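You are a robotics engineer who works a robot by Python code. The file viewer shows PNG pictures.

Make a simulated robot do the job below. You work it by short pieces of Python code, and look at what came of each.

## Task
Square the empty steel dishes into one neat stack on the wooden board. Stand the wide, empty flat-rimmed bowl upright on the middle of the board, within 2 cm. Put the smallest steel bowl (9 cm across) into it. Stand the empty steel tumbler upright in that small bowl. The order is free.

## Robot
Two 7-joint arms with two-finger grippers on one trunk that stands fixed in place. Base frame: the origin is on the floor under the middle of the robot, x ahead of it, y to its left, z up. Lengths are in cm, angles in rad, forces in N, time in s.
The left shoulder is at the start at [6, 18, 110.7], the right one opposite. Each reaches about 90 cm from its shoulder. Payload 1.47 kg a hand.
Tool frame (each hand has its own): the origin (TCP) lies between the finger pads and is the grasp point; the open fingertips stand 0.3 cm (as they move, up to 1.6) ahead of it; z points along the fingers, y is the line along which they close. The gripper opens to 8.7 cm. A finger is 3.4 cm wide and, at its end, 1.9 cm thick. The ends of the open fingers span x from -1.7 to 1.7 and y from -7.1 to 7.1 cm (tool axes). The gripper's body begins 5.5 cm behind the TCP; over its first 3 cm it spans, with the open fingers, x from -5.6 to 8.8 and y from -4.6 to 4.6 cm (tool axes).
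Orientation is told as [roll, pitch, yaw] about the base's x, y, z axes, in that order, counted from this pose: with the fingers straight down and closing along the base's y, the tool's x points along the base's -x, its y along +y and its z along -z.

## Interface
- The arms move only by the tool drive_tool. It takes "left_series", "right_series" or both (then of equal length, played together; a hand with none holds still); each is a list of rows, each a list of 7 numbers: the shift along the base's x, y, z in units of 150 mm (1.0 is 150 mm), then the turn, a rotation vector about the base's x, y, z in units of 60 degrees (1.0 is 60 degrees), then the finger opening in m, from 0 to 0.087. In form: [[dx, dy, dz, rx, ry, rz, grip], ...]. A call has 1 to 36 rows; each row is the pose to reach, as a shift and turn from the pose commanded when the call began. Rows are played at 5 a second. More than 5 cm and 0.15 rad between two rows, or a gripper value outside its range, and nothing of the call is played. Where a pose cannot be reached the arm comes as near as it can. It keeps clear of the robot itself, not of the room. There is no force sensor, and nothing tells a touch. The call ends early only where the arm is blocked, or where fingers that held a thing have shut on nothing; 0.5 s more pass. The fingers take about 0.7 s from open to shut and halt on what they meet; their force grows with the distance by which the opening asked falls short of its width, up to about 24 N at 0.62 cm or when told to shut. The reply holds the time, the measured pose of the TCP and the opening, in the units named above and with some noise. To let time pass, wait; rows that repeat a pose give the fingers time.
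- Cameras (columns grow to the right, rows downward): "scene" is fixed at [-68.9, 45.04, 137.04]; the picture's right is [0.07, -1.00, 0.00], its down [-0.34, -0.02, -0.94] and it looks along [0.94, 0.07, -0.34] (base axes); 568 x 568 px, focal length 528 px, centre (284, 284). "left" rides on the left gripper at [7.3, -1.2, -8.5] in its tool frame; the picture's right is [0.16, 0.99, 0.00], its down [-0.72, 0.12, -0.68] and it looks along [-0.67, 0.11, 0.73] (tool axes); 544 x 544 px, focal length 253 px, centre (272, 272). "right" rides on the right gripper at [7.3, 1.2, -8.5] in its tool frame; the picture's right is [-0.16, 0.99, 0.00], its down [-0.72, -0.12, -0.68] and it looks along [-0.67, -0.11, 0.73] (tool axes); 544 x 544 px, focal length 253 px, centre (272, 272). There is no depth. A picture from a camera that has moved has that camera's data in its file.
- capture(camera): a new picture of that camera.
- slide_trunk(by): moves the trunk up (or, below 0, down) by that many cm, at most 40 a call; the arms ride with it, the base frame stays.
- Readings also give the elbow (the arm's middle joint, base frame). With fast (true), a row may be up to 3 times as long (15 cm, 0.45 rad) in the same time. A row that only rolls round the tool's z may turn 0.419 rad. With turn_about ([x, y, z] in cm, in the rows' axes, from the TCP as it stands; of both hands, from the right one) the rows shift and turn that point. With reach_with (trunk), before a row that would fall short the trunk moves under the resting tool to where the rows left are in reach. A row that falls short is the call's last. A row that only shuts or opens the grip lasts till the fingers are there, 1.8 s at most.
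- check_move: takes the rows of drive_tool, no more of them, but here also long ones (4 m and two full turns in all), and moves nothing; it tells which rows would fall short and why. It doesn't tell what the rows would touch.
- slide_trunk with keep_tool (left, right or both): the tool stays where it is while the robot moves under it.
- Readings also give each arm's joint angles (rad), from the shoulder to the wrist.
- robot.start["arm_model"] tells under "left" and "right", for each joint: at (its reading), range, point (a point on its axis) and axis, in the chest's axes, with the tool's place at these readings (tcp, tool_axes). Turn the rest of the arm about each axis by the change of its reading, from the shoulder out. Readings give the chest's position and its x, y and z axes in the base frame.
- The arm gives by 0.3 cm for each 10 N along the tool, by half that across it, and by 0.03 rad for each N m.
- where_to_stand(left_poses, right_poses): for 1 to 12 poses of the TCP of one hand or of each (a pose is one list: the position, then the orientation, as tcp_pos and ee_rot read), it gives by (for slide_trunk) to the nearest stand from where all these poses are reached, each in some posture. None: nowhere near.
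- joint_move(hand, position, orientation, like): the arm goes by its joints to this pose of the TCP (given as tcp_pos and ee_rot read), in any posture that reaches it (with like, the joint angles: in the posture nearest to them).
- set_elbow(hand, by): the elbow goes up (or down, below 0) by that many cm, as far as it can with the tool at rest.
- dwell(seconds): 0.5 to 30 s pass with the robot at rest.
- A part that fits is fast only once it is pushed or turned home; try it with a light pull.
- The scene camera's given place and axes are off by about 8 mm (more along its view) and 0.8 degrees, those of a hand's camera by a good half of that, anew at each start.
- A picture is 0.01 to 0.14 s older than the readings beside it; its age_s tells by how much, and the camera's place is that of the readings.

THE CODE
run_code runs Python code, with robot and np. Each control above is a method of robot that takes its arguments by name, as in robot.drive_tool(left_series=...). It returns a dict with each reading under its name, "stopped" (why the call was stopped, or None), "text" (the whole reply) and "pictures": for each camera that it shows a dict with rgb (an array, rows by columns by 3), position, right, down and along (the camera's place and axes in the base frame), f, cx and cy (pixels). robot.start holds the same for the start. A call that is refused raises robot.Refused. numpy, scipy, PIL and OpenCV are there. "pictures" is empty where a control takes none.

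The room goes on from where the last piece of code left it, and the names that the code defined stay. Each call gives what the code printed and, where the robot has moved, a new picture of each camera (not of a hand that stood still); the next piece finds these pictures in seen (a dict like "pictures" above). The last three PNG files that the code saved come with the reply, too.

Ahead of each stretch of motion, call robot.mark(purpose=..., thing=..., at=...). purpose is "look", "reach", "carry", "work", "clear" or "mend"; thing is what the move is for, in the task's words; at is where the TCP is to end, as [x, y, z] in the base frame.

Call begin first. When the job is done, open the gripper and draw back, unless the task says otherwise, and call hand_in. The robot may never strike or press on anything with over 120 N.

Request:
begin()

```text
The code runs in /workdir/runs/start0.
time: 0.0
left_tcp_pos: [36.56, 56.04, 121.88]
left_ee_rot: [-0.001, 0.0, 0.001]
left_width: 8.69
left_joint angles: [0.663, 0.073, -0.031, 1.447, -0.269, 1.398, -0.677]
left_elbow: [11.06, 33.99, 143.51]
right_tcp_pos: [52.61, 2.69, 119.51]
right_ee_rot: [0.0, 0.0, 0.0]
right_width: 8.68
right_joint angles: [-0.681, 0.565, -0.187, 1.408, -0.208, 1.354, 0.576]
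right_elbow: [24.26, -14.84, 142.39]
trunk travel left (down, up): [-10.7, 12.3]
chest position: [3.0, 0.07, 110.85]
chest axes: [[1.0, 0.0, 0.0], [0.0, 1.0, 0.0], [0.0, 0.0, 1.0]]
at 0 s; pictures: scene, right, left
```

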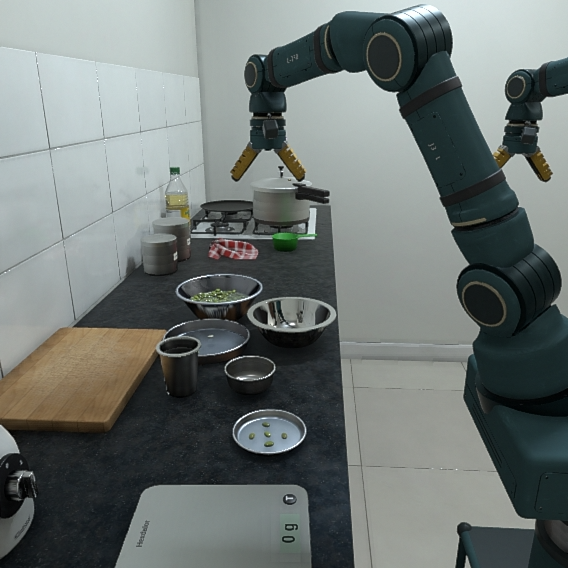

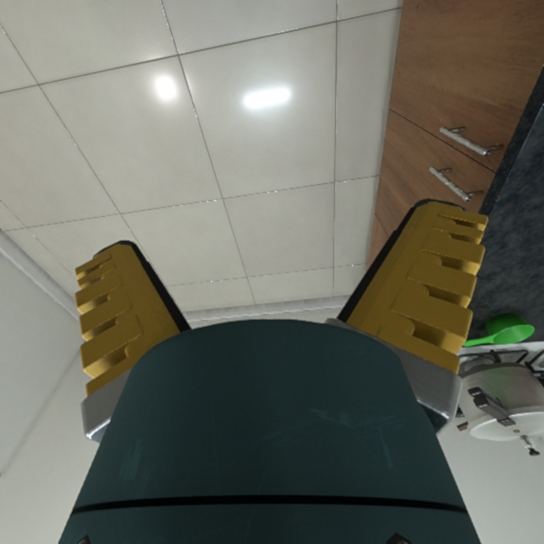

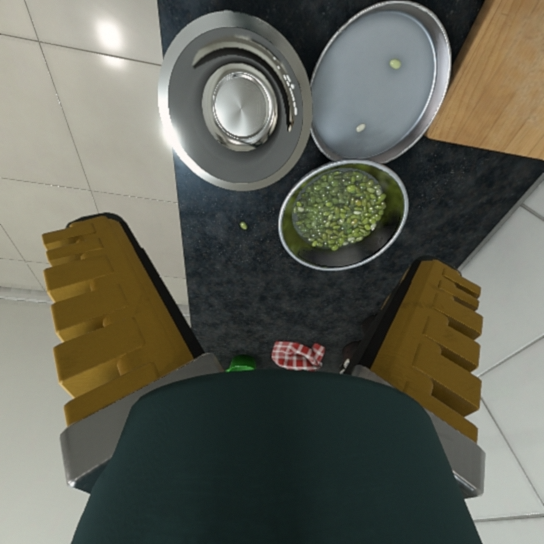

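```python
from PIL import Image, ImageDraw
import cv2, json
S=robot.start
print(S.keys())
for k,p in S['pictures'].items():
    print(k,{a:b for a,b in p.items() if a!='rgb'})
print(S['arm_model'])
def crop(p,box,sc,name,grid=True,step=20):
    im=Image.fromarray(np.asarray(p['rgb']).astype(np.uint8)).crop(box)
    im=im.resize((im.width*sc,im.height*sc),Image.LANCZOS)
    if grid:
        d=ImageDraw.Draw(im)
        for x in range((box[0]//step+1)*step,box[2],step):
            d.line([((x-box[0])*sc,0),((x-box[0])*sc,8)],fill=(255,255,0)); d.text(((x-box[0])*sc+2,8),str(x),fill=(255,255,0))
        for y in range((box[1]//step+1)*step,box[3],step):
            d.line([(0,(y-box[1])*sc),(8,(y-box[1])*sc)],fill=(255,255,0)); d.text((10,(y-box[1])*sc-4),str(y),fill=(255,255,0))
    im.save(name); return im
P0=S['pictures']
crop(P0['scene'],(130,255,360,470),5,'a.png')
crop(P0['left'],(140,0,544,290),3,'b.png')
crop(P0['scene'],(0,150,380,568),3,'c.png')
```

```text
dict_keys(['stopped', 'text', 'time', 'left_tcp_pos', 'left_ee_rot', 'left_width', 'left_joint angles', 'left_elbow', 'right_tcp_pos', 'right_ee_rot', 'right_width', 'right_joint angles', 'right_elbow', 'trunk travel left (down, up)', 'chest position', 'chest axes', 'pictures', 'arm_model'])
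scene {'position': array([-68.9 ,  45.04, 137.04]), 'right': array([ 0.0707, -0.9975,  0.    ]), 'down': array([-0.338 , -0.0239, -0.9409]), 'along': array([ 0.9385,  0.0665, -0.3388]), 'f': 528.3, 'cx': 284.0, 'cy': 284.0, 'age_s': 0.05}
right {'position': array([ 45.17,   4.  , 128.14]), 'right': array([1.566e-01, 9.876e-01, 4.000e-04]), 'down': array([ 0.7235, -0.115 ,  0.6806]), 'along': array([ 0.6722, -0.1062, -0.7326]), 'f': 252.8, 'cx': 272.0, 'cy': 272.0, 'age_s': 0.026}
left {'position': array([ 29.3 ,  54.98, 130.22]), 'right': array([-0.1578,  0.9875,  0.001 ]), 'down': array([0.7238, 0.115 , 0.6804]), 'along': array([ 0.6718,  0.108 , -0.7328]), 'f': 252.8, 'cx': 272.0, 'cy': 272.0, 'age_s': 0.055}
{'left': {'at': [0.66305, 0.07313, -0.03089, 1.44775, -0.26861, 1.39783, -0.67701], 'range': [[-2.25147, 2.25147], [-1.46608, 2.05949], [-2.56563, 2.56563], [0.03491, 2.56563], [-2.86234, 2.86234], [-2.00713, 2.00713], [-3.00197, 3.00197]], 'point': [[3.0, 12.29, -15.56], [3.0, 17.97, 0.0], [3.63, 22.16, 10.06], [7.97, 34.11, 32.46], [16.09, 41.91, 34.18], [33.63, 56.01, 30.25], [33.63, 56.01, 23.25]], 'axis': [[0.0, 0.3429, 0.9394], [-0.6156, 0.7403, -0.2702], [-0.0575, -0.3842, -0.9215], [-0.6396, 0.7229, -0.2615], [-0.7678, -0.6171, 0.172], [-0.6265, 0.7795, 0.0], [0.0, 0.0, 1.0]], 'slides': [False, False, False, False, False, False, False], 'tcp': [33.63, 56.01, 11.01], 'tool_axes': [[-1.0, -0.0001, 0.0], [-0.0001, 1.0, 0.0], [0.0, 0.0, -1.0]]}, 'right': {'at': [-0.68085, 0.56601, -0.18727, 1.40918, -0.20822, 1.35455, 0.57683], 'range': [[-2.25147, 2.25147], [-1.46608, 2.05949], [-2.56563, 2.56563], [0.03491, 2.56563], [-2.86234, 2.86234], [-2.00713, 2.00713], [-3.00197, 3.00197]], 'point': [[3.0, -12.29, -15.56], [3.0, -17.97, 0.0], [7.55, -17.67, 9.92], [21.02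, -14.96, 31.7], [30.91, -9.45, 32.98], [49.62, 2.72, 28.08], [49.62, 2.72, 21.08]], 'axis': [[0.0, 0.3429, -0.9394], [-0.6295, 0.7299, 0.2664], [0.4167, 0.0277, 0.9087], [-0.4963, 0.8443, 0.2019], [0.8187, 0.5326, -0.2146], [-0.5453, 0.8383, 0.0], [0.0, 0.0, -1.0]], 'slides': [False, False, False, False, False, False, False], 'tcp': [49.62, 2.72, 8.84], 'tool_axes': [[-1.0, 0.0001, 0.0], [0.0001, 1.0, 0.0], [0.0, 0.0, -1.0]]}}
at 0 s; pictures: a.png, b.png, c.png
```

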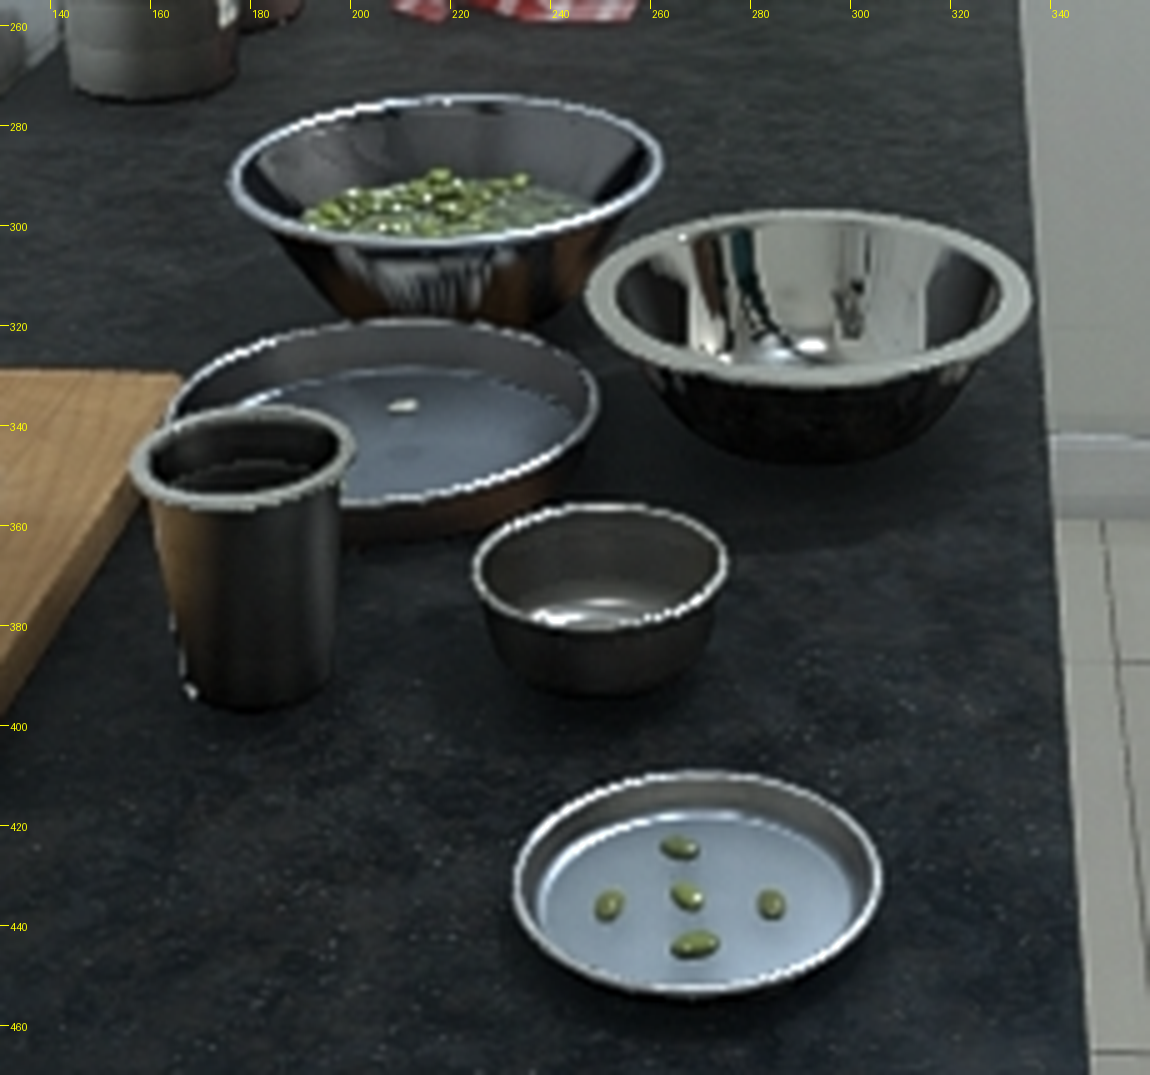

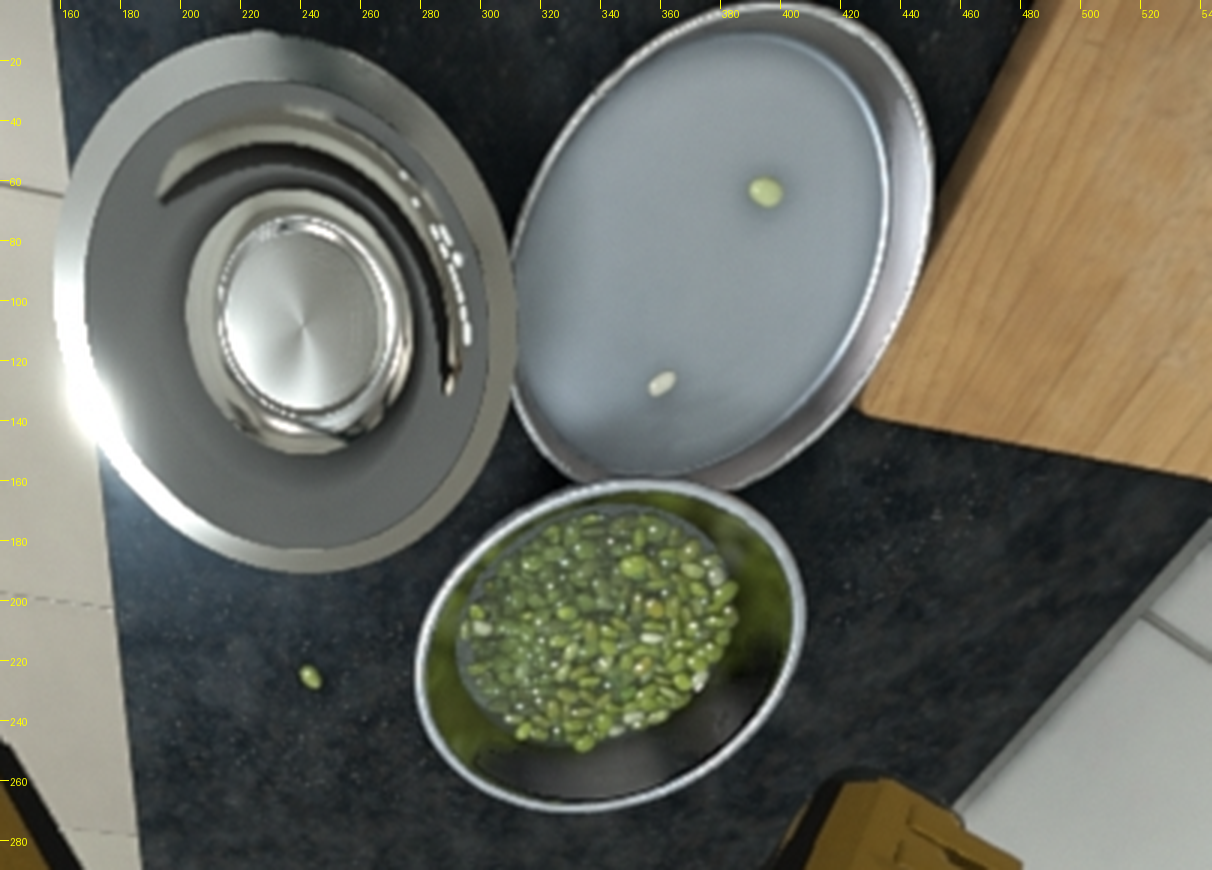

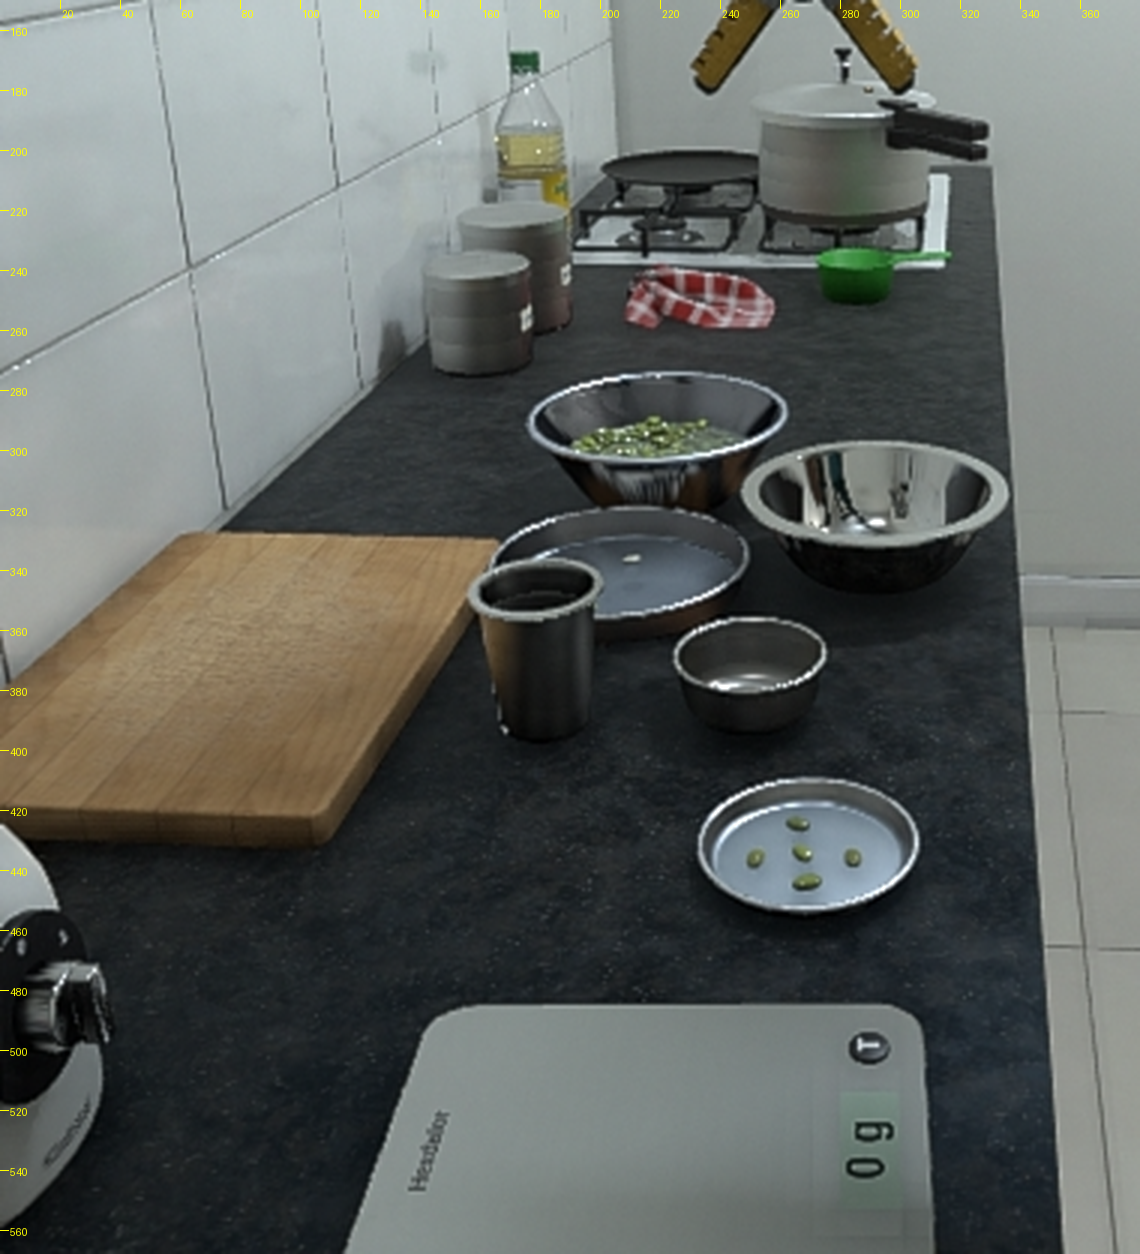

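```python
from scipy.optimize import least_squares
def ray(p,u,v):
    d=np.array(p['along'])+np.array(p['right'])*(u-p['cx'])/p['f']+np.array(p['down'])*(v-p['cy'])/p['f']
    return np.array(p['position'],float),d/np.linalg.norm(d)
def onz(p,u,v,z):
    o,d=ray(p,u,v); return o+d*(z-o[2])/d[2]
def proj(p,X):
    X=np.asarray(X,float)-np.array(p['position'])
    z=X@np.array(p['along'])
    return np.stack([p['cx']+p['f']*(X@np.array(p['right']))/z,p['cy']+p['f']*(X@np.array(p['down']))/z],-1)
def tri(*obs):
    A=np.zeros((3,3));b=np.zeros(3);rs=[]
    for p,u,v in obs:
        o,d=ray(p,u,v);M=np.eye(3)-np.outer(d,d);A+=M;b+=M@o;rs.append((o,M))
    X=np.linalg.solve(A,b)
    return X.round(2),[round(float(np.linalg.norm(M@(X-o))),2) for o,M in rs]
sc,lf=P0['scene'],P0['left']
A=lambda x,y:(130+x/5,255+y/5)
B=lambda x,y:(140+x/3,y/3)
C=lambda x,y:(x/3,150+y/3)
print('white bean',tri((sc,*A(403,405)),(lf,*B(662,383))))
print('board corner',tri((sc,*A(185,374)),(lf,*B(868,412))))
def fitcirc(obs,x0):
    def res(x):
        r=[]
        for p,pts in obs:
            th=np.linspace(0,2*np.pi,1440)
            c=proj(p,np.stack([x[0]+x[3]*np.cos(th),x[1]+x[3]*np.sin(th),x[2]+0*th],-1))
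            for q in pts:
                r.append(cv2.pointPolygonTest(c.astype(np.float32),(float(q[0]),float(q[1])),True))
        return np.array(r)
    s=least_squares(res,x0,diff_step=1e-3)
    return s.x.round(2),s.fun.round(1)
wb_s=[A(*q) for q in [(586,298),(1032,296),(810,210),(810,387),(650,240),(970,240),(660,360),(950,360)]]
wb_l=[B(*q) for q in [(54,290),(270,31),(517,320),(305,573),(115,100),(450,140),(130,485),(455,490)]]
print('wide',fitcirc([(sc,wb_s),(lf,wb_l)],[35,50,95,9]))
bb_s=[A(*q) for q in [(229,182),(664,162),(450,94),(440,249)]]
bb_l=[B(*q) for q in [(414,670),(805,612),(640,479),(580,813)]]
print('beans',fitcirc([(sc,bb_s),(lf,bb_l)],[50,65,95,9]))
pl_s=[A(*q) for q in [(601,400),(400,319),(380,506),(175,398)]]
pl_l=[B(*q) for q in [(770,2),(935,190),(510,260),(545,455),(860,405),(600,90)]]
print('plate',fitcirc([(sc,pl_s),(lf,pl_l)],[35,65,92,9]))
for z in (84,85,86,87,88,89,90):
    print(z,'edge',onz(sc,*A(1020,10),z).round(1),onz(sc,*A(1090,1070),z).round(1),onz(lf,*B(54,10),z).round(1),onz(lf,*B(141,860),z).round(1))
```

```text
white bean (array([37.31, 69.67, 86.04]), [0.6, 0.6])
board corner (array([36.52, 79.49, 87.9 ]), [0.91, 0.91])
wide (array([37.83, 51.43, 91.79,  9.9 ]), array([ 3. , -1.7,  0.3, -0.3,  2.1, -0.1,  1.3,  0.5,  1. , -0.8, -2.2,
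       -1.5,  0.8, -0.1, -0.1,  1. ]))
beans (array([50.7 , 70.15, 92.86, 10.81]), array([ 3.7, -2.6,  1.7, -2.3,  1.6, -2. ,  0.7, -0.4]))
plate (array([33.54, 70.55, 87.33,  9.75]), array([-5.1, -0.4,  1.3,  5.3, -0.1, -0.5,  1.3,  1.3, -2.3,  0.8]))
84 edge [106.7  40.2  84. ] [-3.1 40.1 84. ] [28.5 40.4 84. ] [80.4 40.5 84. ]
85 edge [103.4  40.3  85. ] [-4.4 40.2 85. ] [28.5 40.7 85. ] [79.3 40.8 85. ]
86 edge [100.1  40.4  86. ] [-5.6 40.3 86. ] [28.5 41.  86. ] [78.2 41.1 86. ]
87 edge [96.8 40.4 87. ] [-6.8 40.3 87. ] [28.5 41.3 87. ] [77.1 41.4 87. ]
88 edge [93.5 40.5 88. ] [-8.1 40.4 88. ] [28.5 41.7 88. ] [76.  41.8 88. ]
89 edge [90.1 40.6 89. ] [-9.3 40.5 89. ] [28.6 42.  89. ] [74.9 42.1 89. ]
90 edge [86.8 40.7 90. ] [-10.6  40.6  90. ] [28.6 42.3 90. ] [73.8 42.4 90. ]
at 0 s; pictures: none, as the robot has not moved
```

```python
print(proj(sc,S['left_tcp_pos']),proj(sc,S['right_tcp_pos']))
print(proj(sc,np.array(S['left_tcp_pos'])+[0,4.35,-0.3]),proj(sc,np.array(S['left_tcp_pos'])+[0,-4.35,-0.3]))
print(proj(sc,np.array(S['right_tcp_pos'])+[0,4.35,-0.3]),proj(sc,np.array(S['right_tcp_pos'])+[0,-4.35,-0.3]))
crop(sc,(210,40,330,200),7,'a.png',step=10)
crop(sc,(468,50,568,200),7,'b.png',step=10)
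crop(lf,(0,180,544,544),2,'c.png')
```

```text
[266.28041452 174.9338657 ] [513.22552628 177.74373177]
[244.56254549 176.23416443] [288.15276277 176.68805407]
[492.96224762 178.89842864] [533.19066925 179.31769771]
at 0 s; pictures: a.png, b.png, c.png
```

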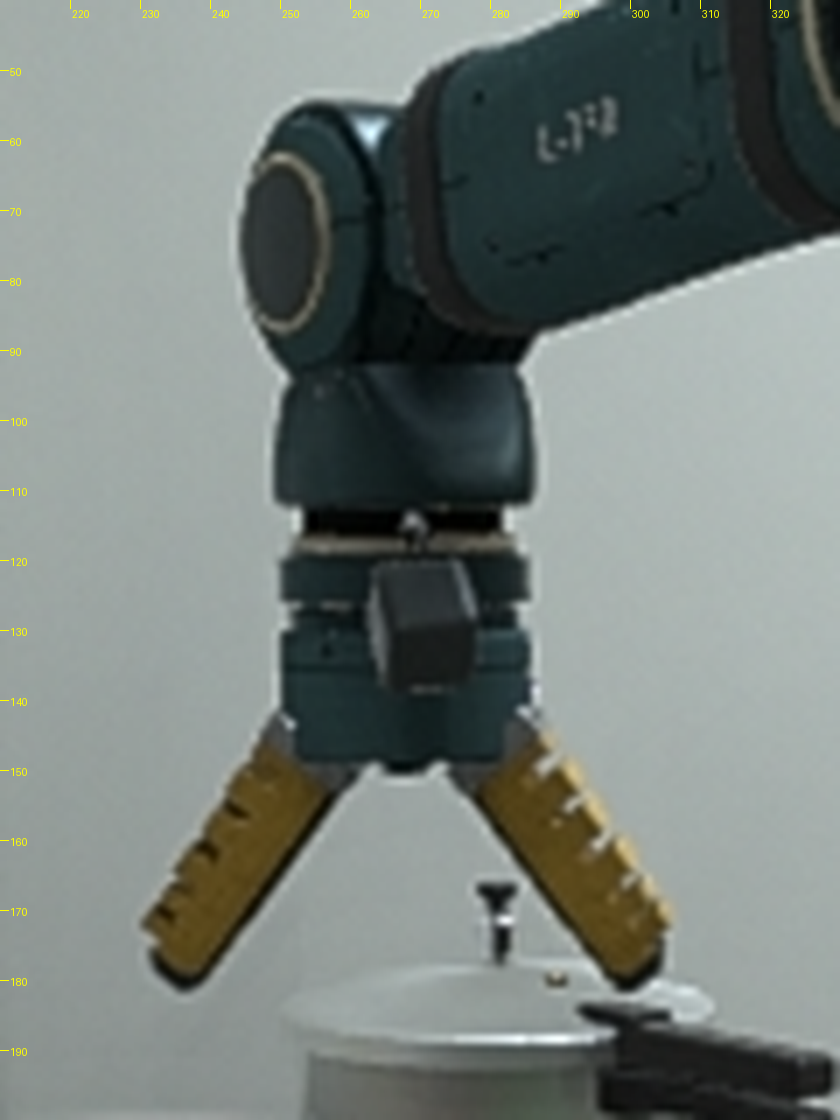

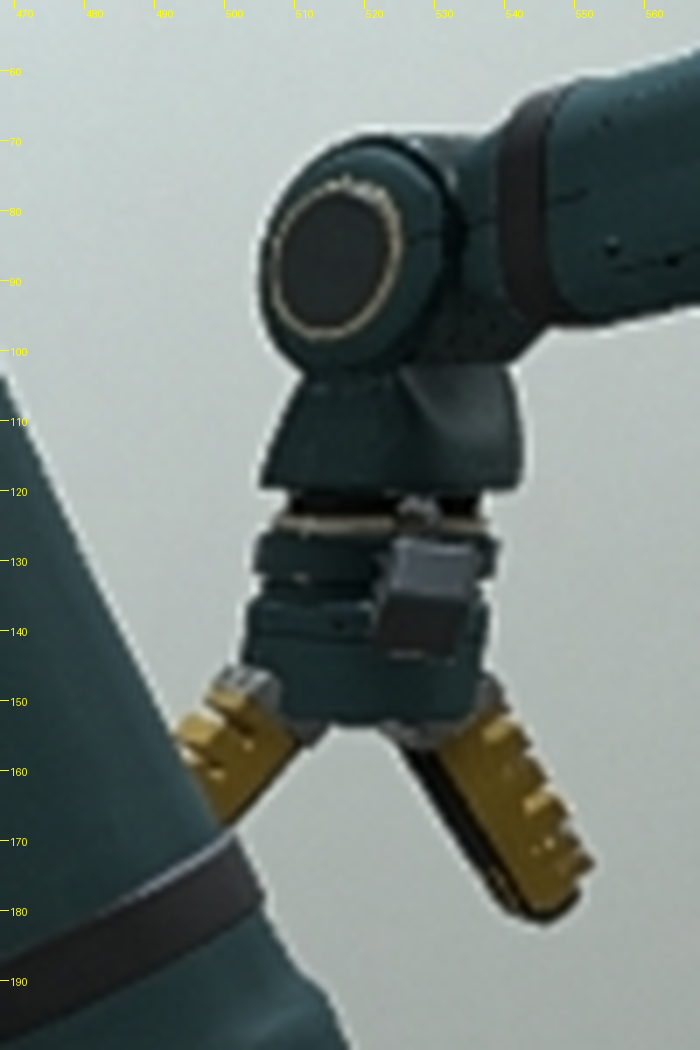

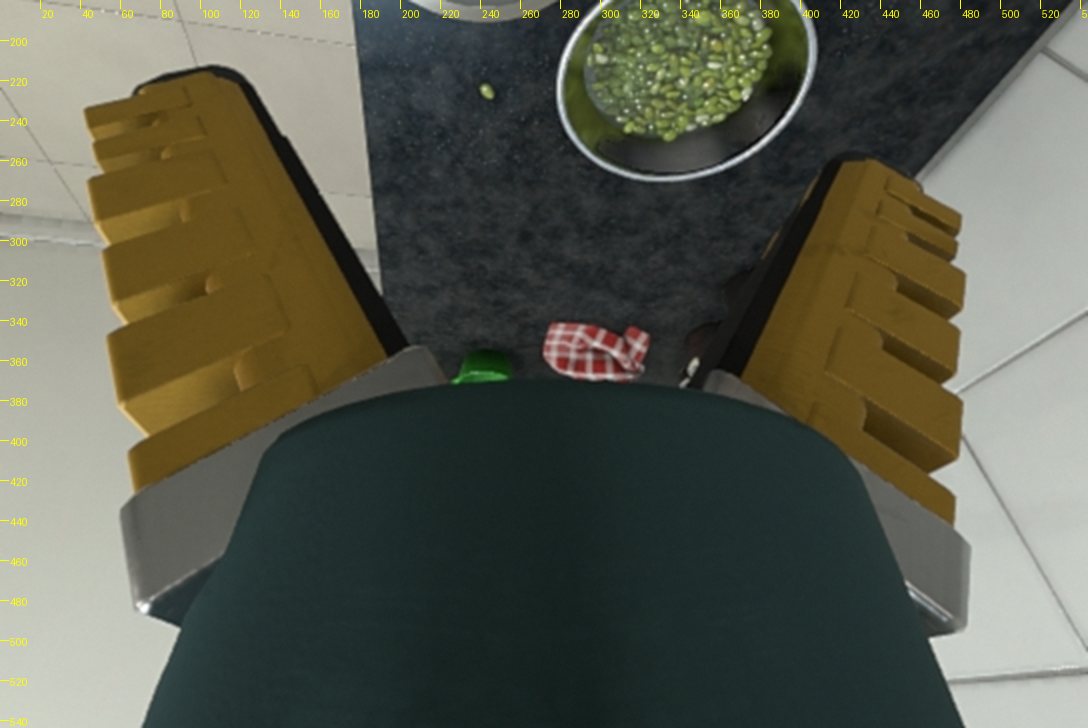

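```python
def avg(cam,n=6):
    ps=[robot.capture(camera=cam) for i in range(n)]
    p=dict(ps[0]['pictures'][cam])
    p['rgb']=np.mean([np.asarray(q['pictures'][cam]['rgb'],float) for q in ps],0)
    for k in ('position','right','down','along'):
        p[k]=np.mean([q['pictures'][cam][k] for q in ps],0)
    if 'left_tcp_pos' in ps[0]:
        p['tcp']=np.mean([q['left_tcp_pos'] for q in ps],0); p['rot']=np.mean([q['left_ee_rot'] for q in ps],0); p['w']=np.mean([q['left_width'] for q in ps])
    return p
def gam(p,g=0.55):
    q=dict(p); q['rgb']=255*(np.asarray(p['rgb'],float)/255)**g; return q
s0=avg('scene'); l0=avg('left')
print({k:v for k,v in l0.items() if k!='rgb'})
crop(gam(s0),(235,285,345,360),10,'a.png',step=10)
crop(gam(s0),(150,325,285,405),9,'b.png',step=10)
crop(gam(s0,0.8),(0,315,180,445),7,'c.png',step=10)
```

```text
{'position': array([ 29.3 ,  54.98, 130.22]), 'right': array([-0.1578,  0.9875,  0.001 ]), 'down': array([0.7238, 0.115 , 0.6804]), 'along': array([ 0.6718,  0.108 , -0.7328]), 'f': 252.8, 'cx': 272.0, 'cy': 272.0, 'age_s': 0.055}
at 0 s; pictures: a.png, b.png, c.png
```

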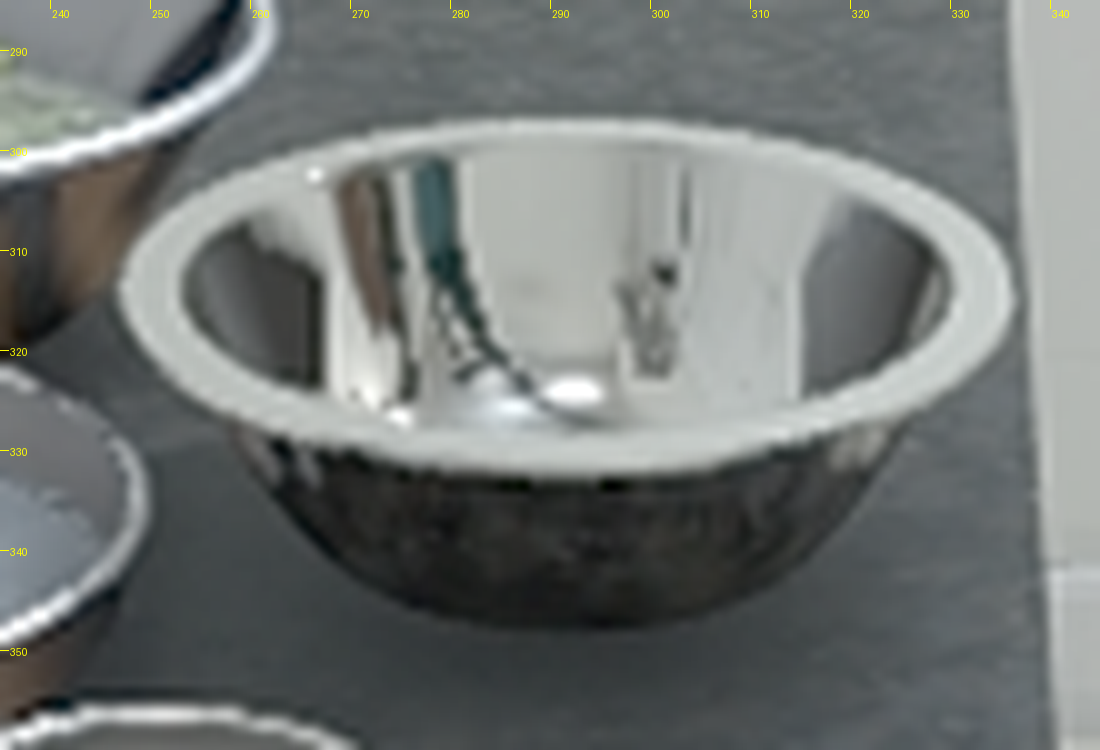

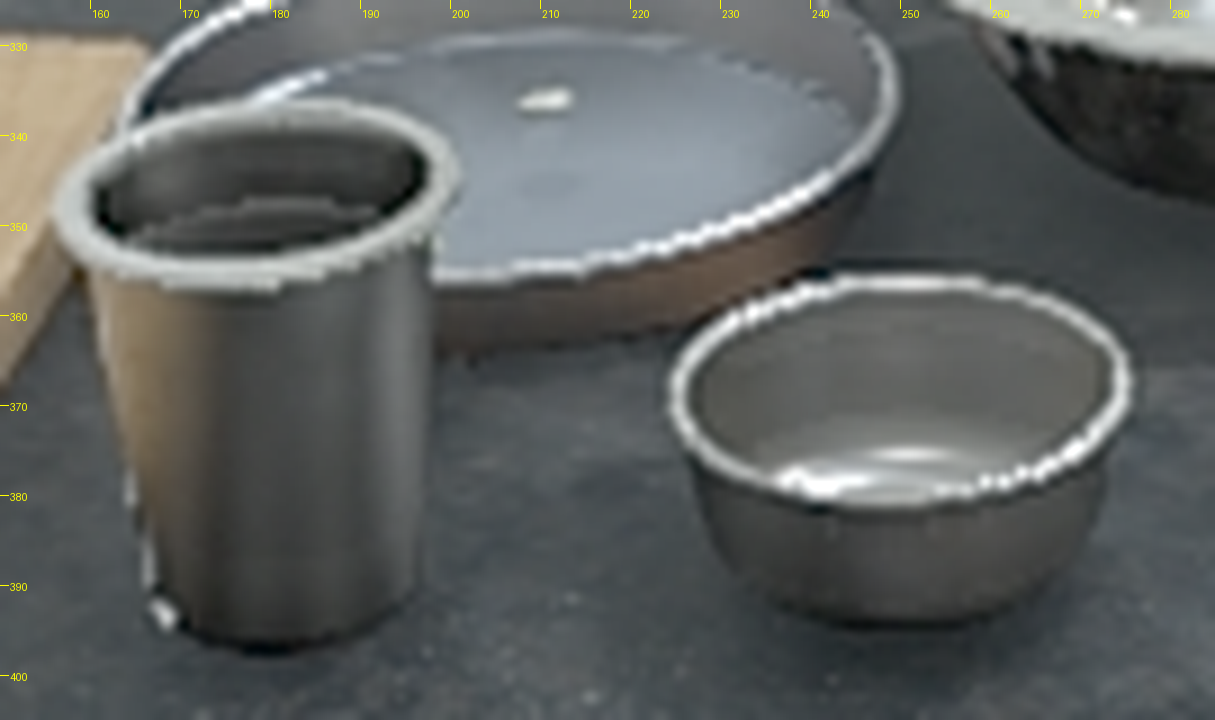

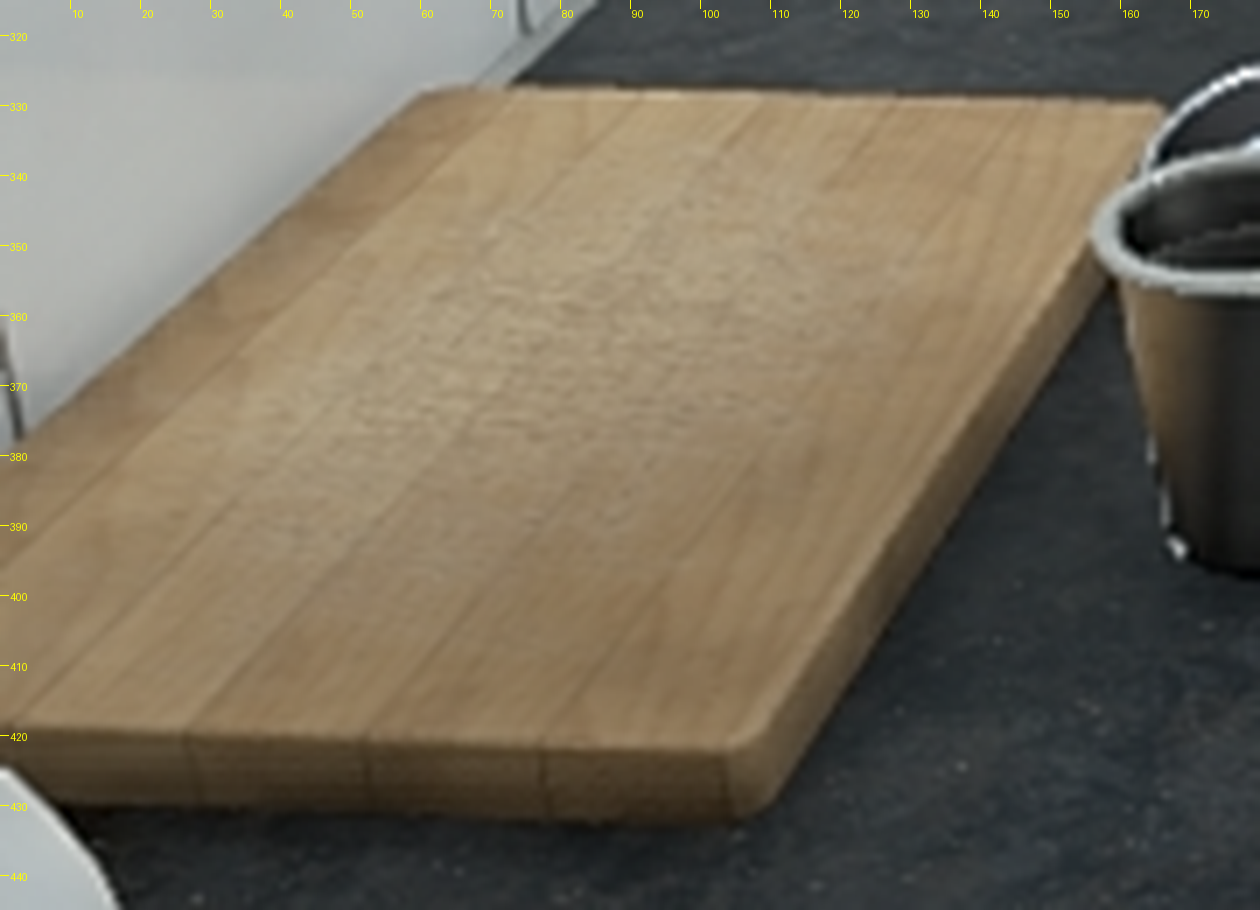

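```python
from scipy.spatial.transform import Rotation as Rot, Slerp
from math import comb
R0=np.diag([-1.,1,-1])
def RR(rpy): return Rot.from_euler('xyz',rpy)
cmd={'p':np.array([36.6,56.05,121.87]),'R':RR([0,0,0]),'g':0.087}
def row(p,R,g,c=None):
    c=c or cmd
    return [float(v) for v in list((np.array(p)-c['p'])/15)+list((R*c['R'].inv()).as_rotvec()/(np.pi/3))+[g]]
D=lambda x,y:(x/7,315+y/7)
for q in [(425,88),(1175,100),(758,752),(0,730),(22,440)]:
    print(q,onz(s0,*D(*q),87.2).round(1))
E=lambda x,y:(150+x/9,325+y/9)
print('small',onz(s0,*E(668,398),89.2).round(1),onz(s0,*E(1133,380),89.2).round(1))
print('tumb',onz(s0,*E(55,210),94).round(1),onz(s0,*E(460,172),94).round(1))
d=np.radians
seq=[([37.8,34.5,99],[d(46),0,0]),([37.8,43,91],[d(46),0,0]),([37,45,104],[d(46),0,0]),([20,82,104],[d(46),0,0]),([20,82,93],[d(46),0,0]),
([18,60,104],[d(25),0,0]),([17,53,88.5],[d(20),0,0]),([18,60,104],[d(20),0,0]),([20,87,102],[d(20),0,0]),([20,87,91],[d(20),0,0]),([20,87,104],[d(20),0,0]),([14,66,93],[d(17),0,0]),([20,88,108],[d(17),0,0]),([20,88,96],[d(17),0,0])]
r=robot.check_move(left_series=[row(p,RR(o),0.04) for p,o in seq]); print(r['text'])
```

```text
(425, 88) [ 36.5 103.2  87.2]
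(1175, 100) [37.3 78.8 87.2]
(758, 752) [ 1.5 78.4 87.2]
(0, 730) [ 1.1 96.3 87.2]
(22, 440) [ 13.9 103.4  87.2]
small [16.5 62.2 89.2] [18.  52.7 89.2]
tumb [14.7 74.  94. ] [16.9 66.3 94. ]
every row is in reach
at 0 s; pictures: scene
```

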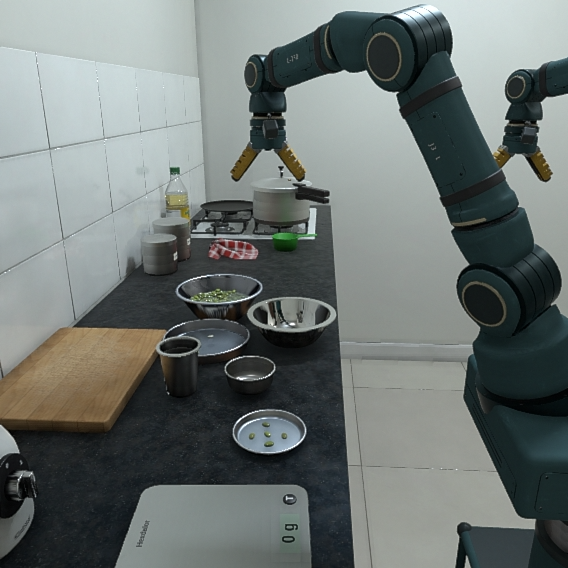

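```python
def plan(ctrl,Rend=None,g=None,vmax=4.0,wmax=0.12,nmin=3,gspan=(0,1),rspan=(0,1),c=None,ramp=0.3):
    c=c or cmd
    P=np.array([c['p']]+[np.array(q,float) for q in ctrl]); n=len(P)-1
    t=np.linspace(0,1,400)
    X=sum(comb(n,i)*((1-t)**(n-i)*t**i)[:,None]*P[i] for i in range(n+1))
    L=np.r_[0,np.cumsum(np.linalg.norm(np.diff(X,axis=0),axis=1))]
    s=L/L[-1] if L[-1]>1e-6 else t
    Rend=c['R'] if Rend is None else Rend; g=c['g'] if g is None else g
    rv=(Rend*c['R'].inv()).as_rotvec()
    v=np.minimum(1,np.minimum(t,1-t)/ramp+0.12); prof=np.r_[0,np.cumsum((v[1:]+v[:-1])/2)]; prof/=prof[-1]
    for N in range(nmin,37):
        u=np.interp(np.arange(N+1)/N,t,prof)
        ps=np.stack([np.interp(u,s,X[:,k]) for k in range(3)],-1)
        ur=np.clip((u-rspan[0])/(rspan[1]-rspan[0]),0,1)
        if np.linalg.norm(np.diff(ps,axis=0),axis=1).max()<=vmax and np.diff(ur).max()*np.linalg.norm(rv)<=wmax: break
    ug=np.clip((u-gspan[0])/(gspan[1]-gspan[0]),0,1)
    return [(ps[i],Rot.from_rotvec(rv*ur[i])*c['R'],c['g']+(g-c['g'])*ug[i]) for i in range(1,N+1)]
def last(pl): return dict(p=pl[-1][0],R=pl[-1][1],g=pl[-1][2])
def play(pl):
    rows=[row(*q) for q in pl]
    ck=robot.check_move(left_series=rows)['text']
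    if 'every row is in reach' not in ck:
        print('NOT PLAYED',ck); return None
    r=robot.drive_tool(left_series=rows)
    print(len(rows),'rows; stopped:',r['stopped']); print('\n'.join(l for l in r['text'].split('\n') if not l.startswith('right') and 'axes' not in l))
    cmd.update(last(pl)); return r
robot.mark(purpose='reach',thing='wide flat-rimmed bowl',at=[37.8,36.5,97.5])
r=play(plan([[37.6,37,110],[37.8,36.5,97.5]],RR([d(46),0,0]),0.04))
```

```text
11 rows; stopped: None
time: 2.6
left_tcp_pos: [37.97, 36.29, 97.41]
left_ee_rot: [0.805, 0.0, 0.001]
left_width: 4.22
left_joint angles: [0.323, 0.407, 0.213, 2.407, -1.573, 1.215, 1.203]
left_elbow: [23.15, 33.38, 138.96]
left joints allow a turn about the tool's z of: [4.189, -1.745]
trunk travel left (down, up): [-10.7, 12.3]
chest position: [3.02, 0.07, 110.85]
at 3 s; pictures: scene, left
```

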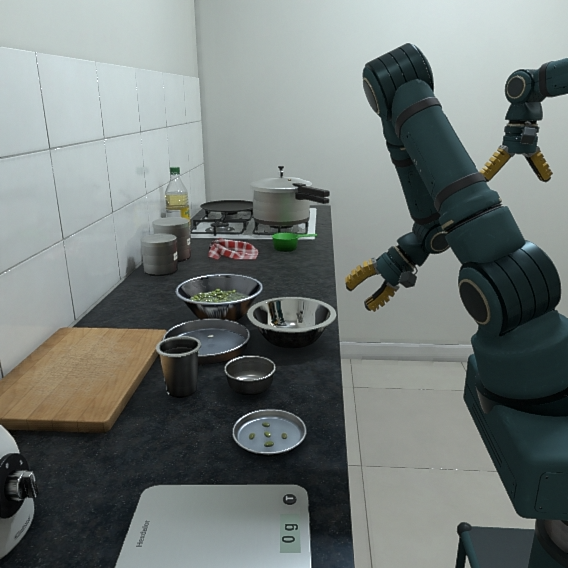

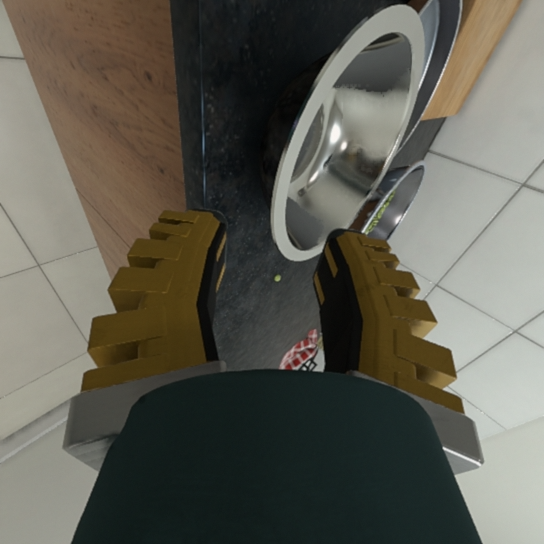

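```python
s1,l1=seen['scene'],seen['left']; r1=r
print({k:v for k,v in l1.items() if k!='rgb'})
crop(gam(s1,0.7),(320,220,450,340),9,'a.png',step=10)
crop(gam(l1,0.7),(180,0,480,300),4,'b.png')
crop(gam(l1,0.7),(120,190,420,400),4,'c.png')
print(proj(s1,r['left_tcp_pos']))
```

```text
{'position': array([ 30.68,  29.49, 102.53]), 'right': array([-0.1582,  0.6849,  0.7112]), 'down': array([ 0.7236, -0.4097,  0.5555]), 'along': array([ 0.6719,  0.6024, -0.4308]), 'f': 252.8, 'cx': 272.0, 'cy': 272.0, 'age_s': 0.033}
[360.03480077 290.42002864]
at 3 s; pictures: a.png, b.png, c.png
```

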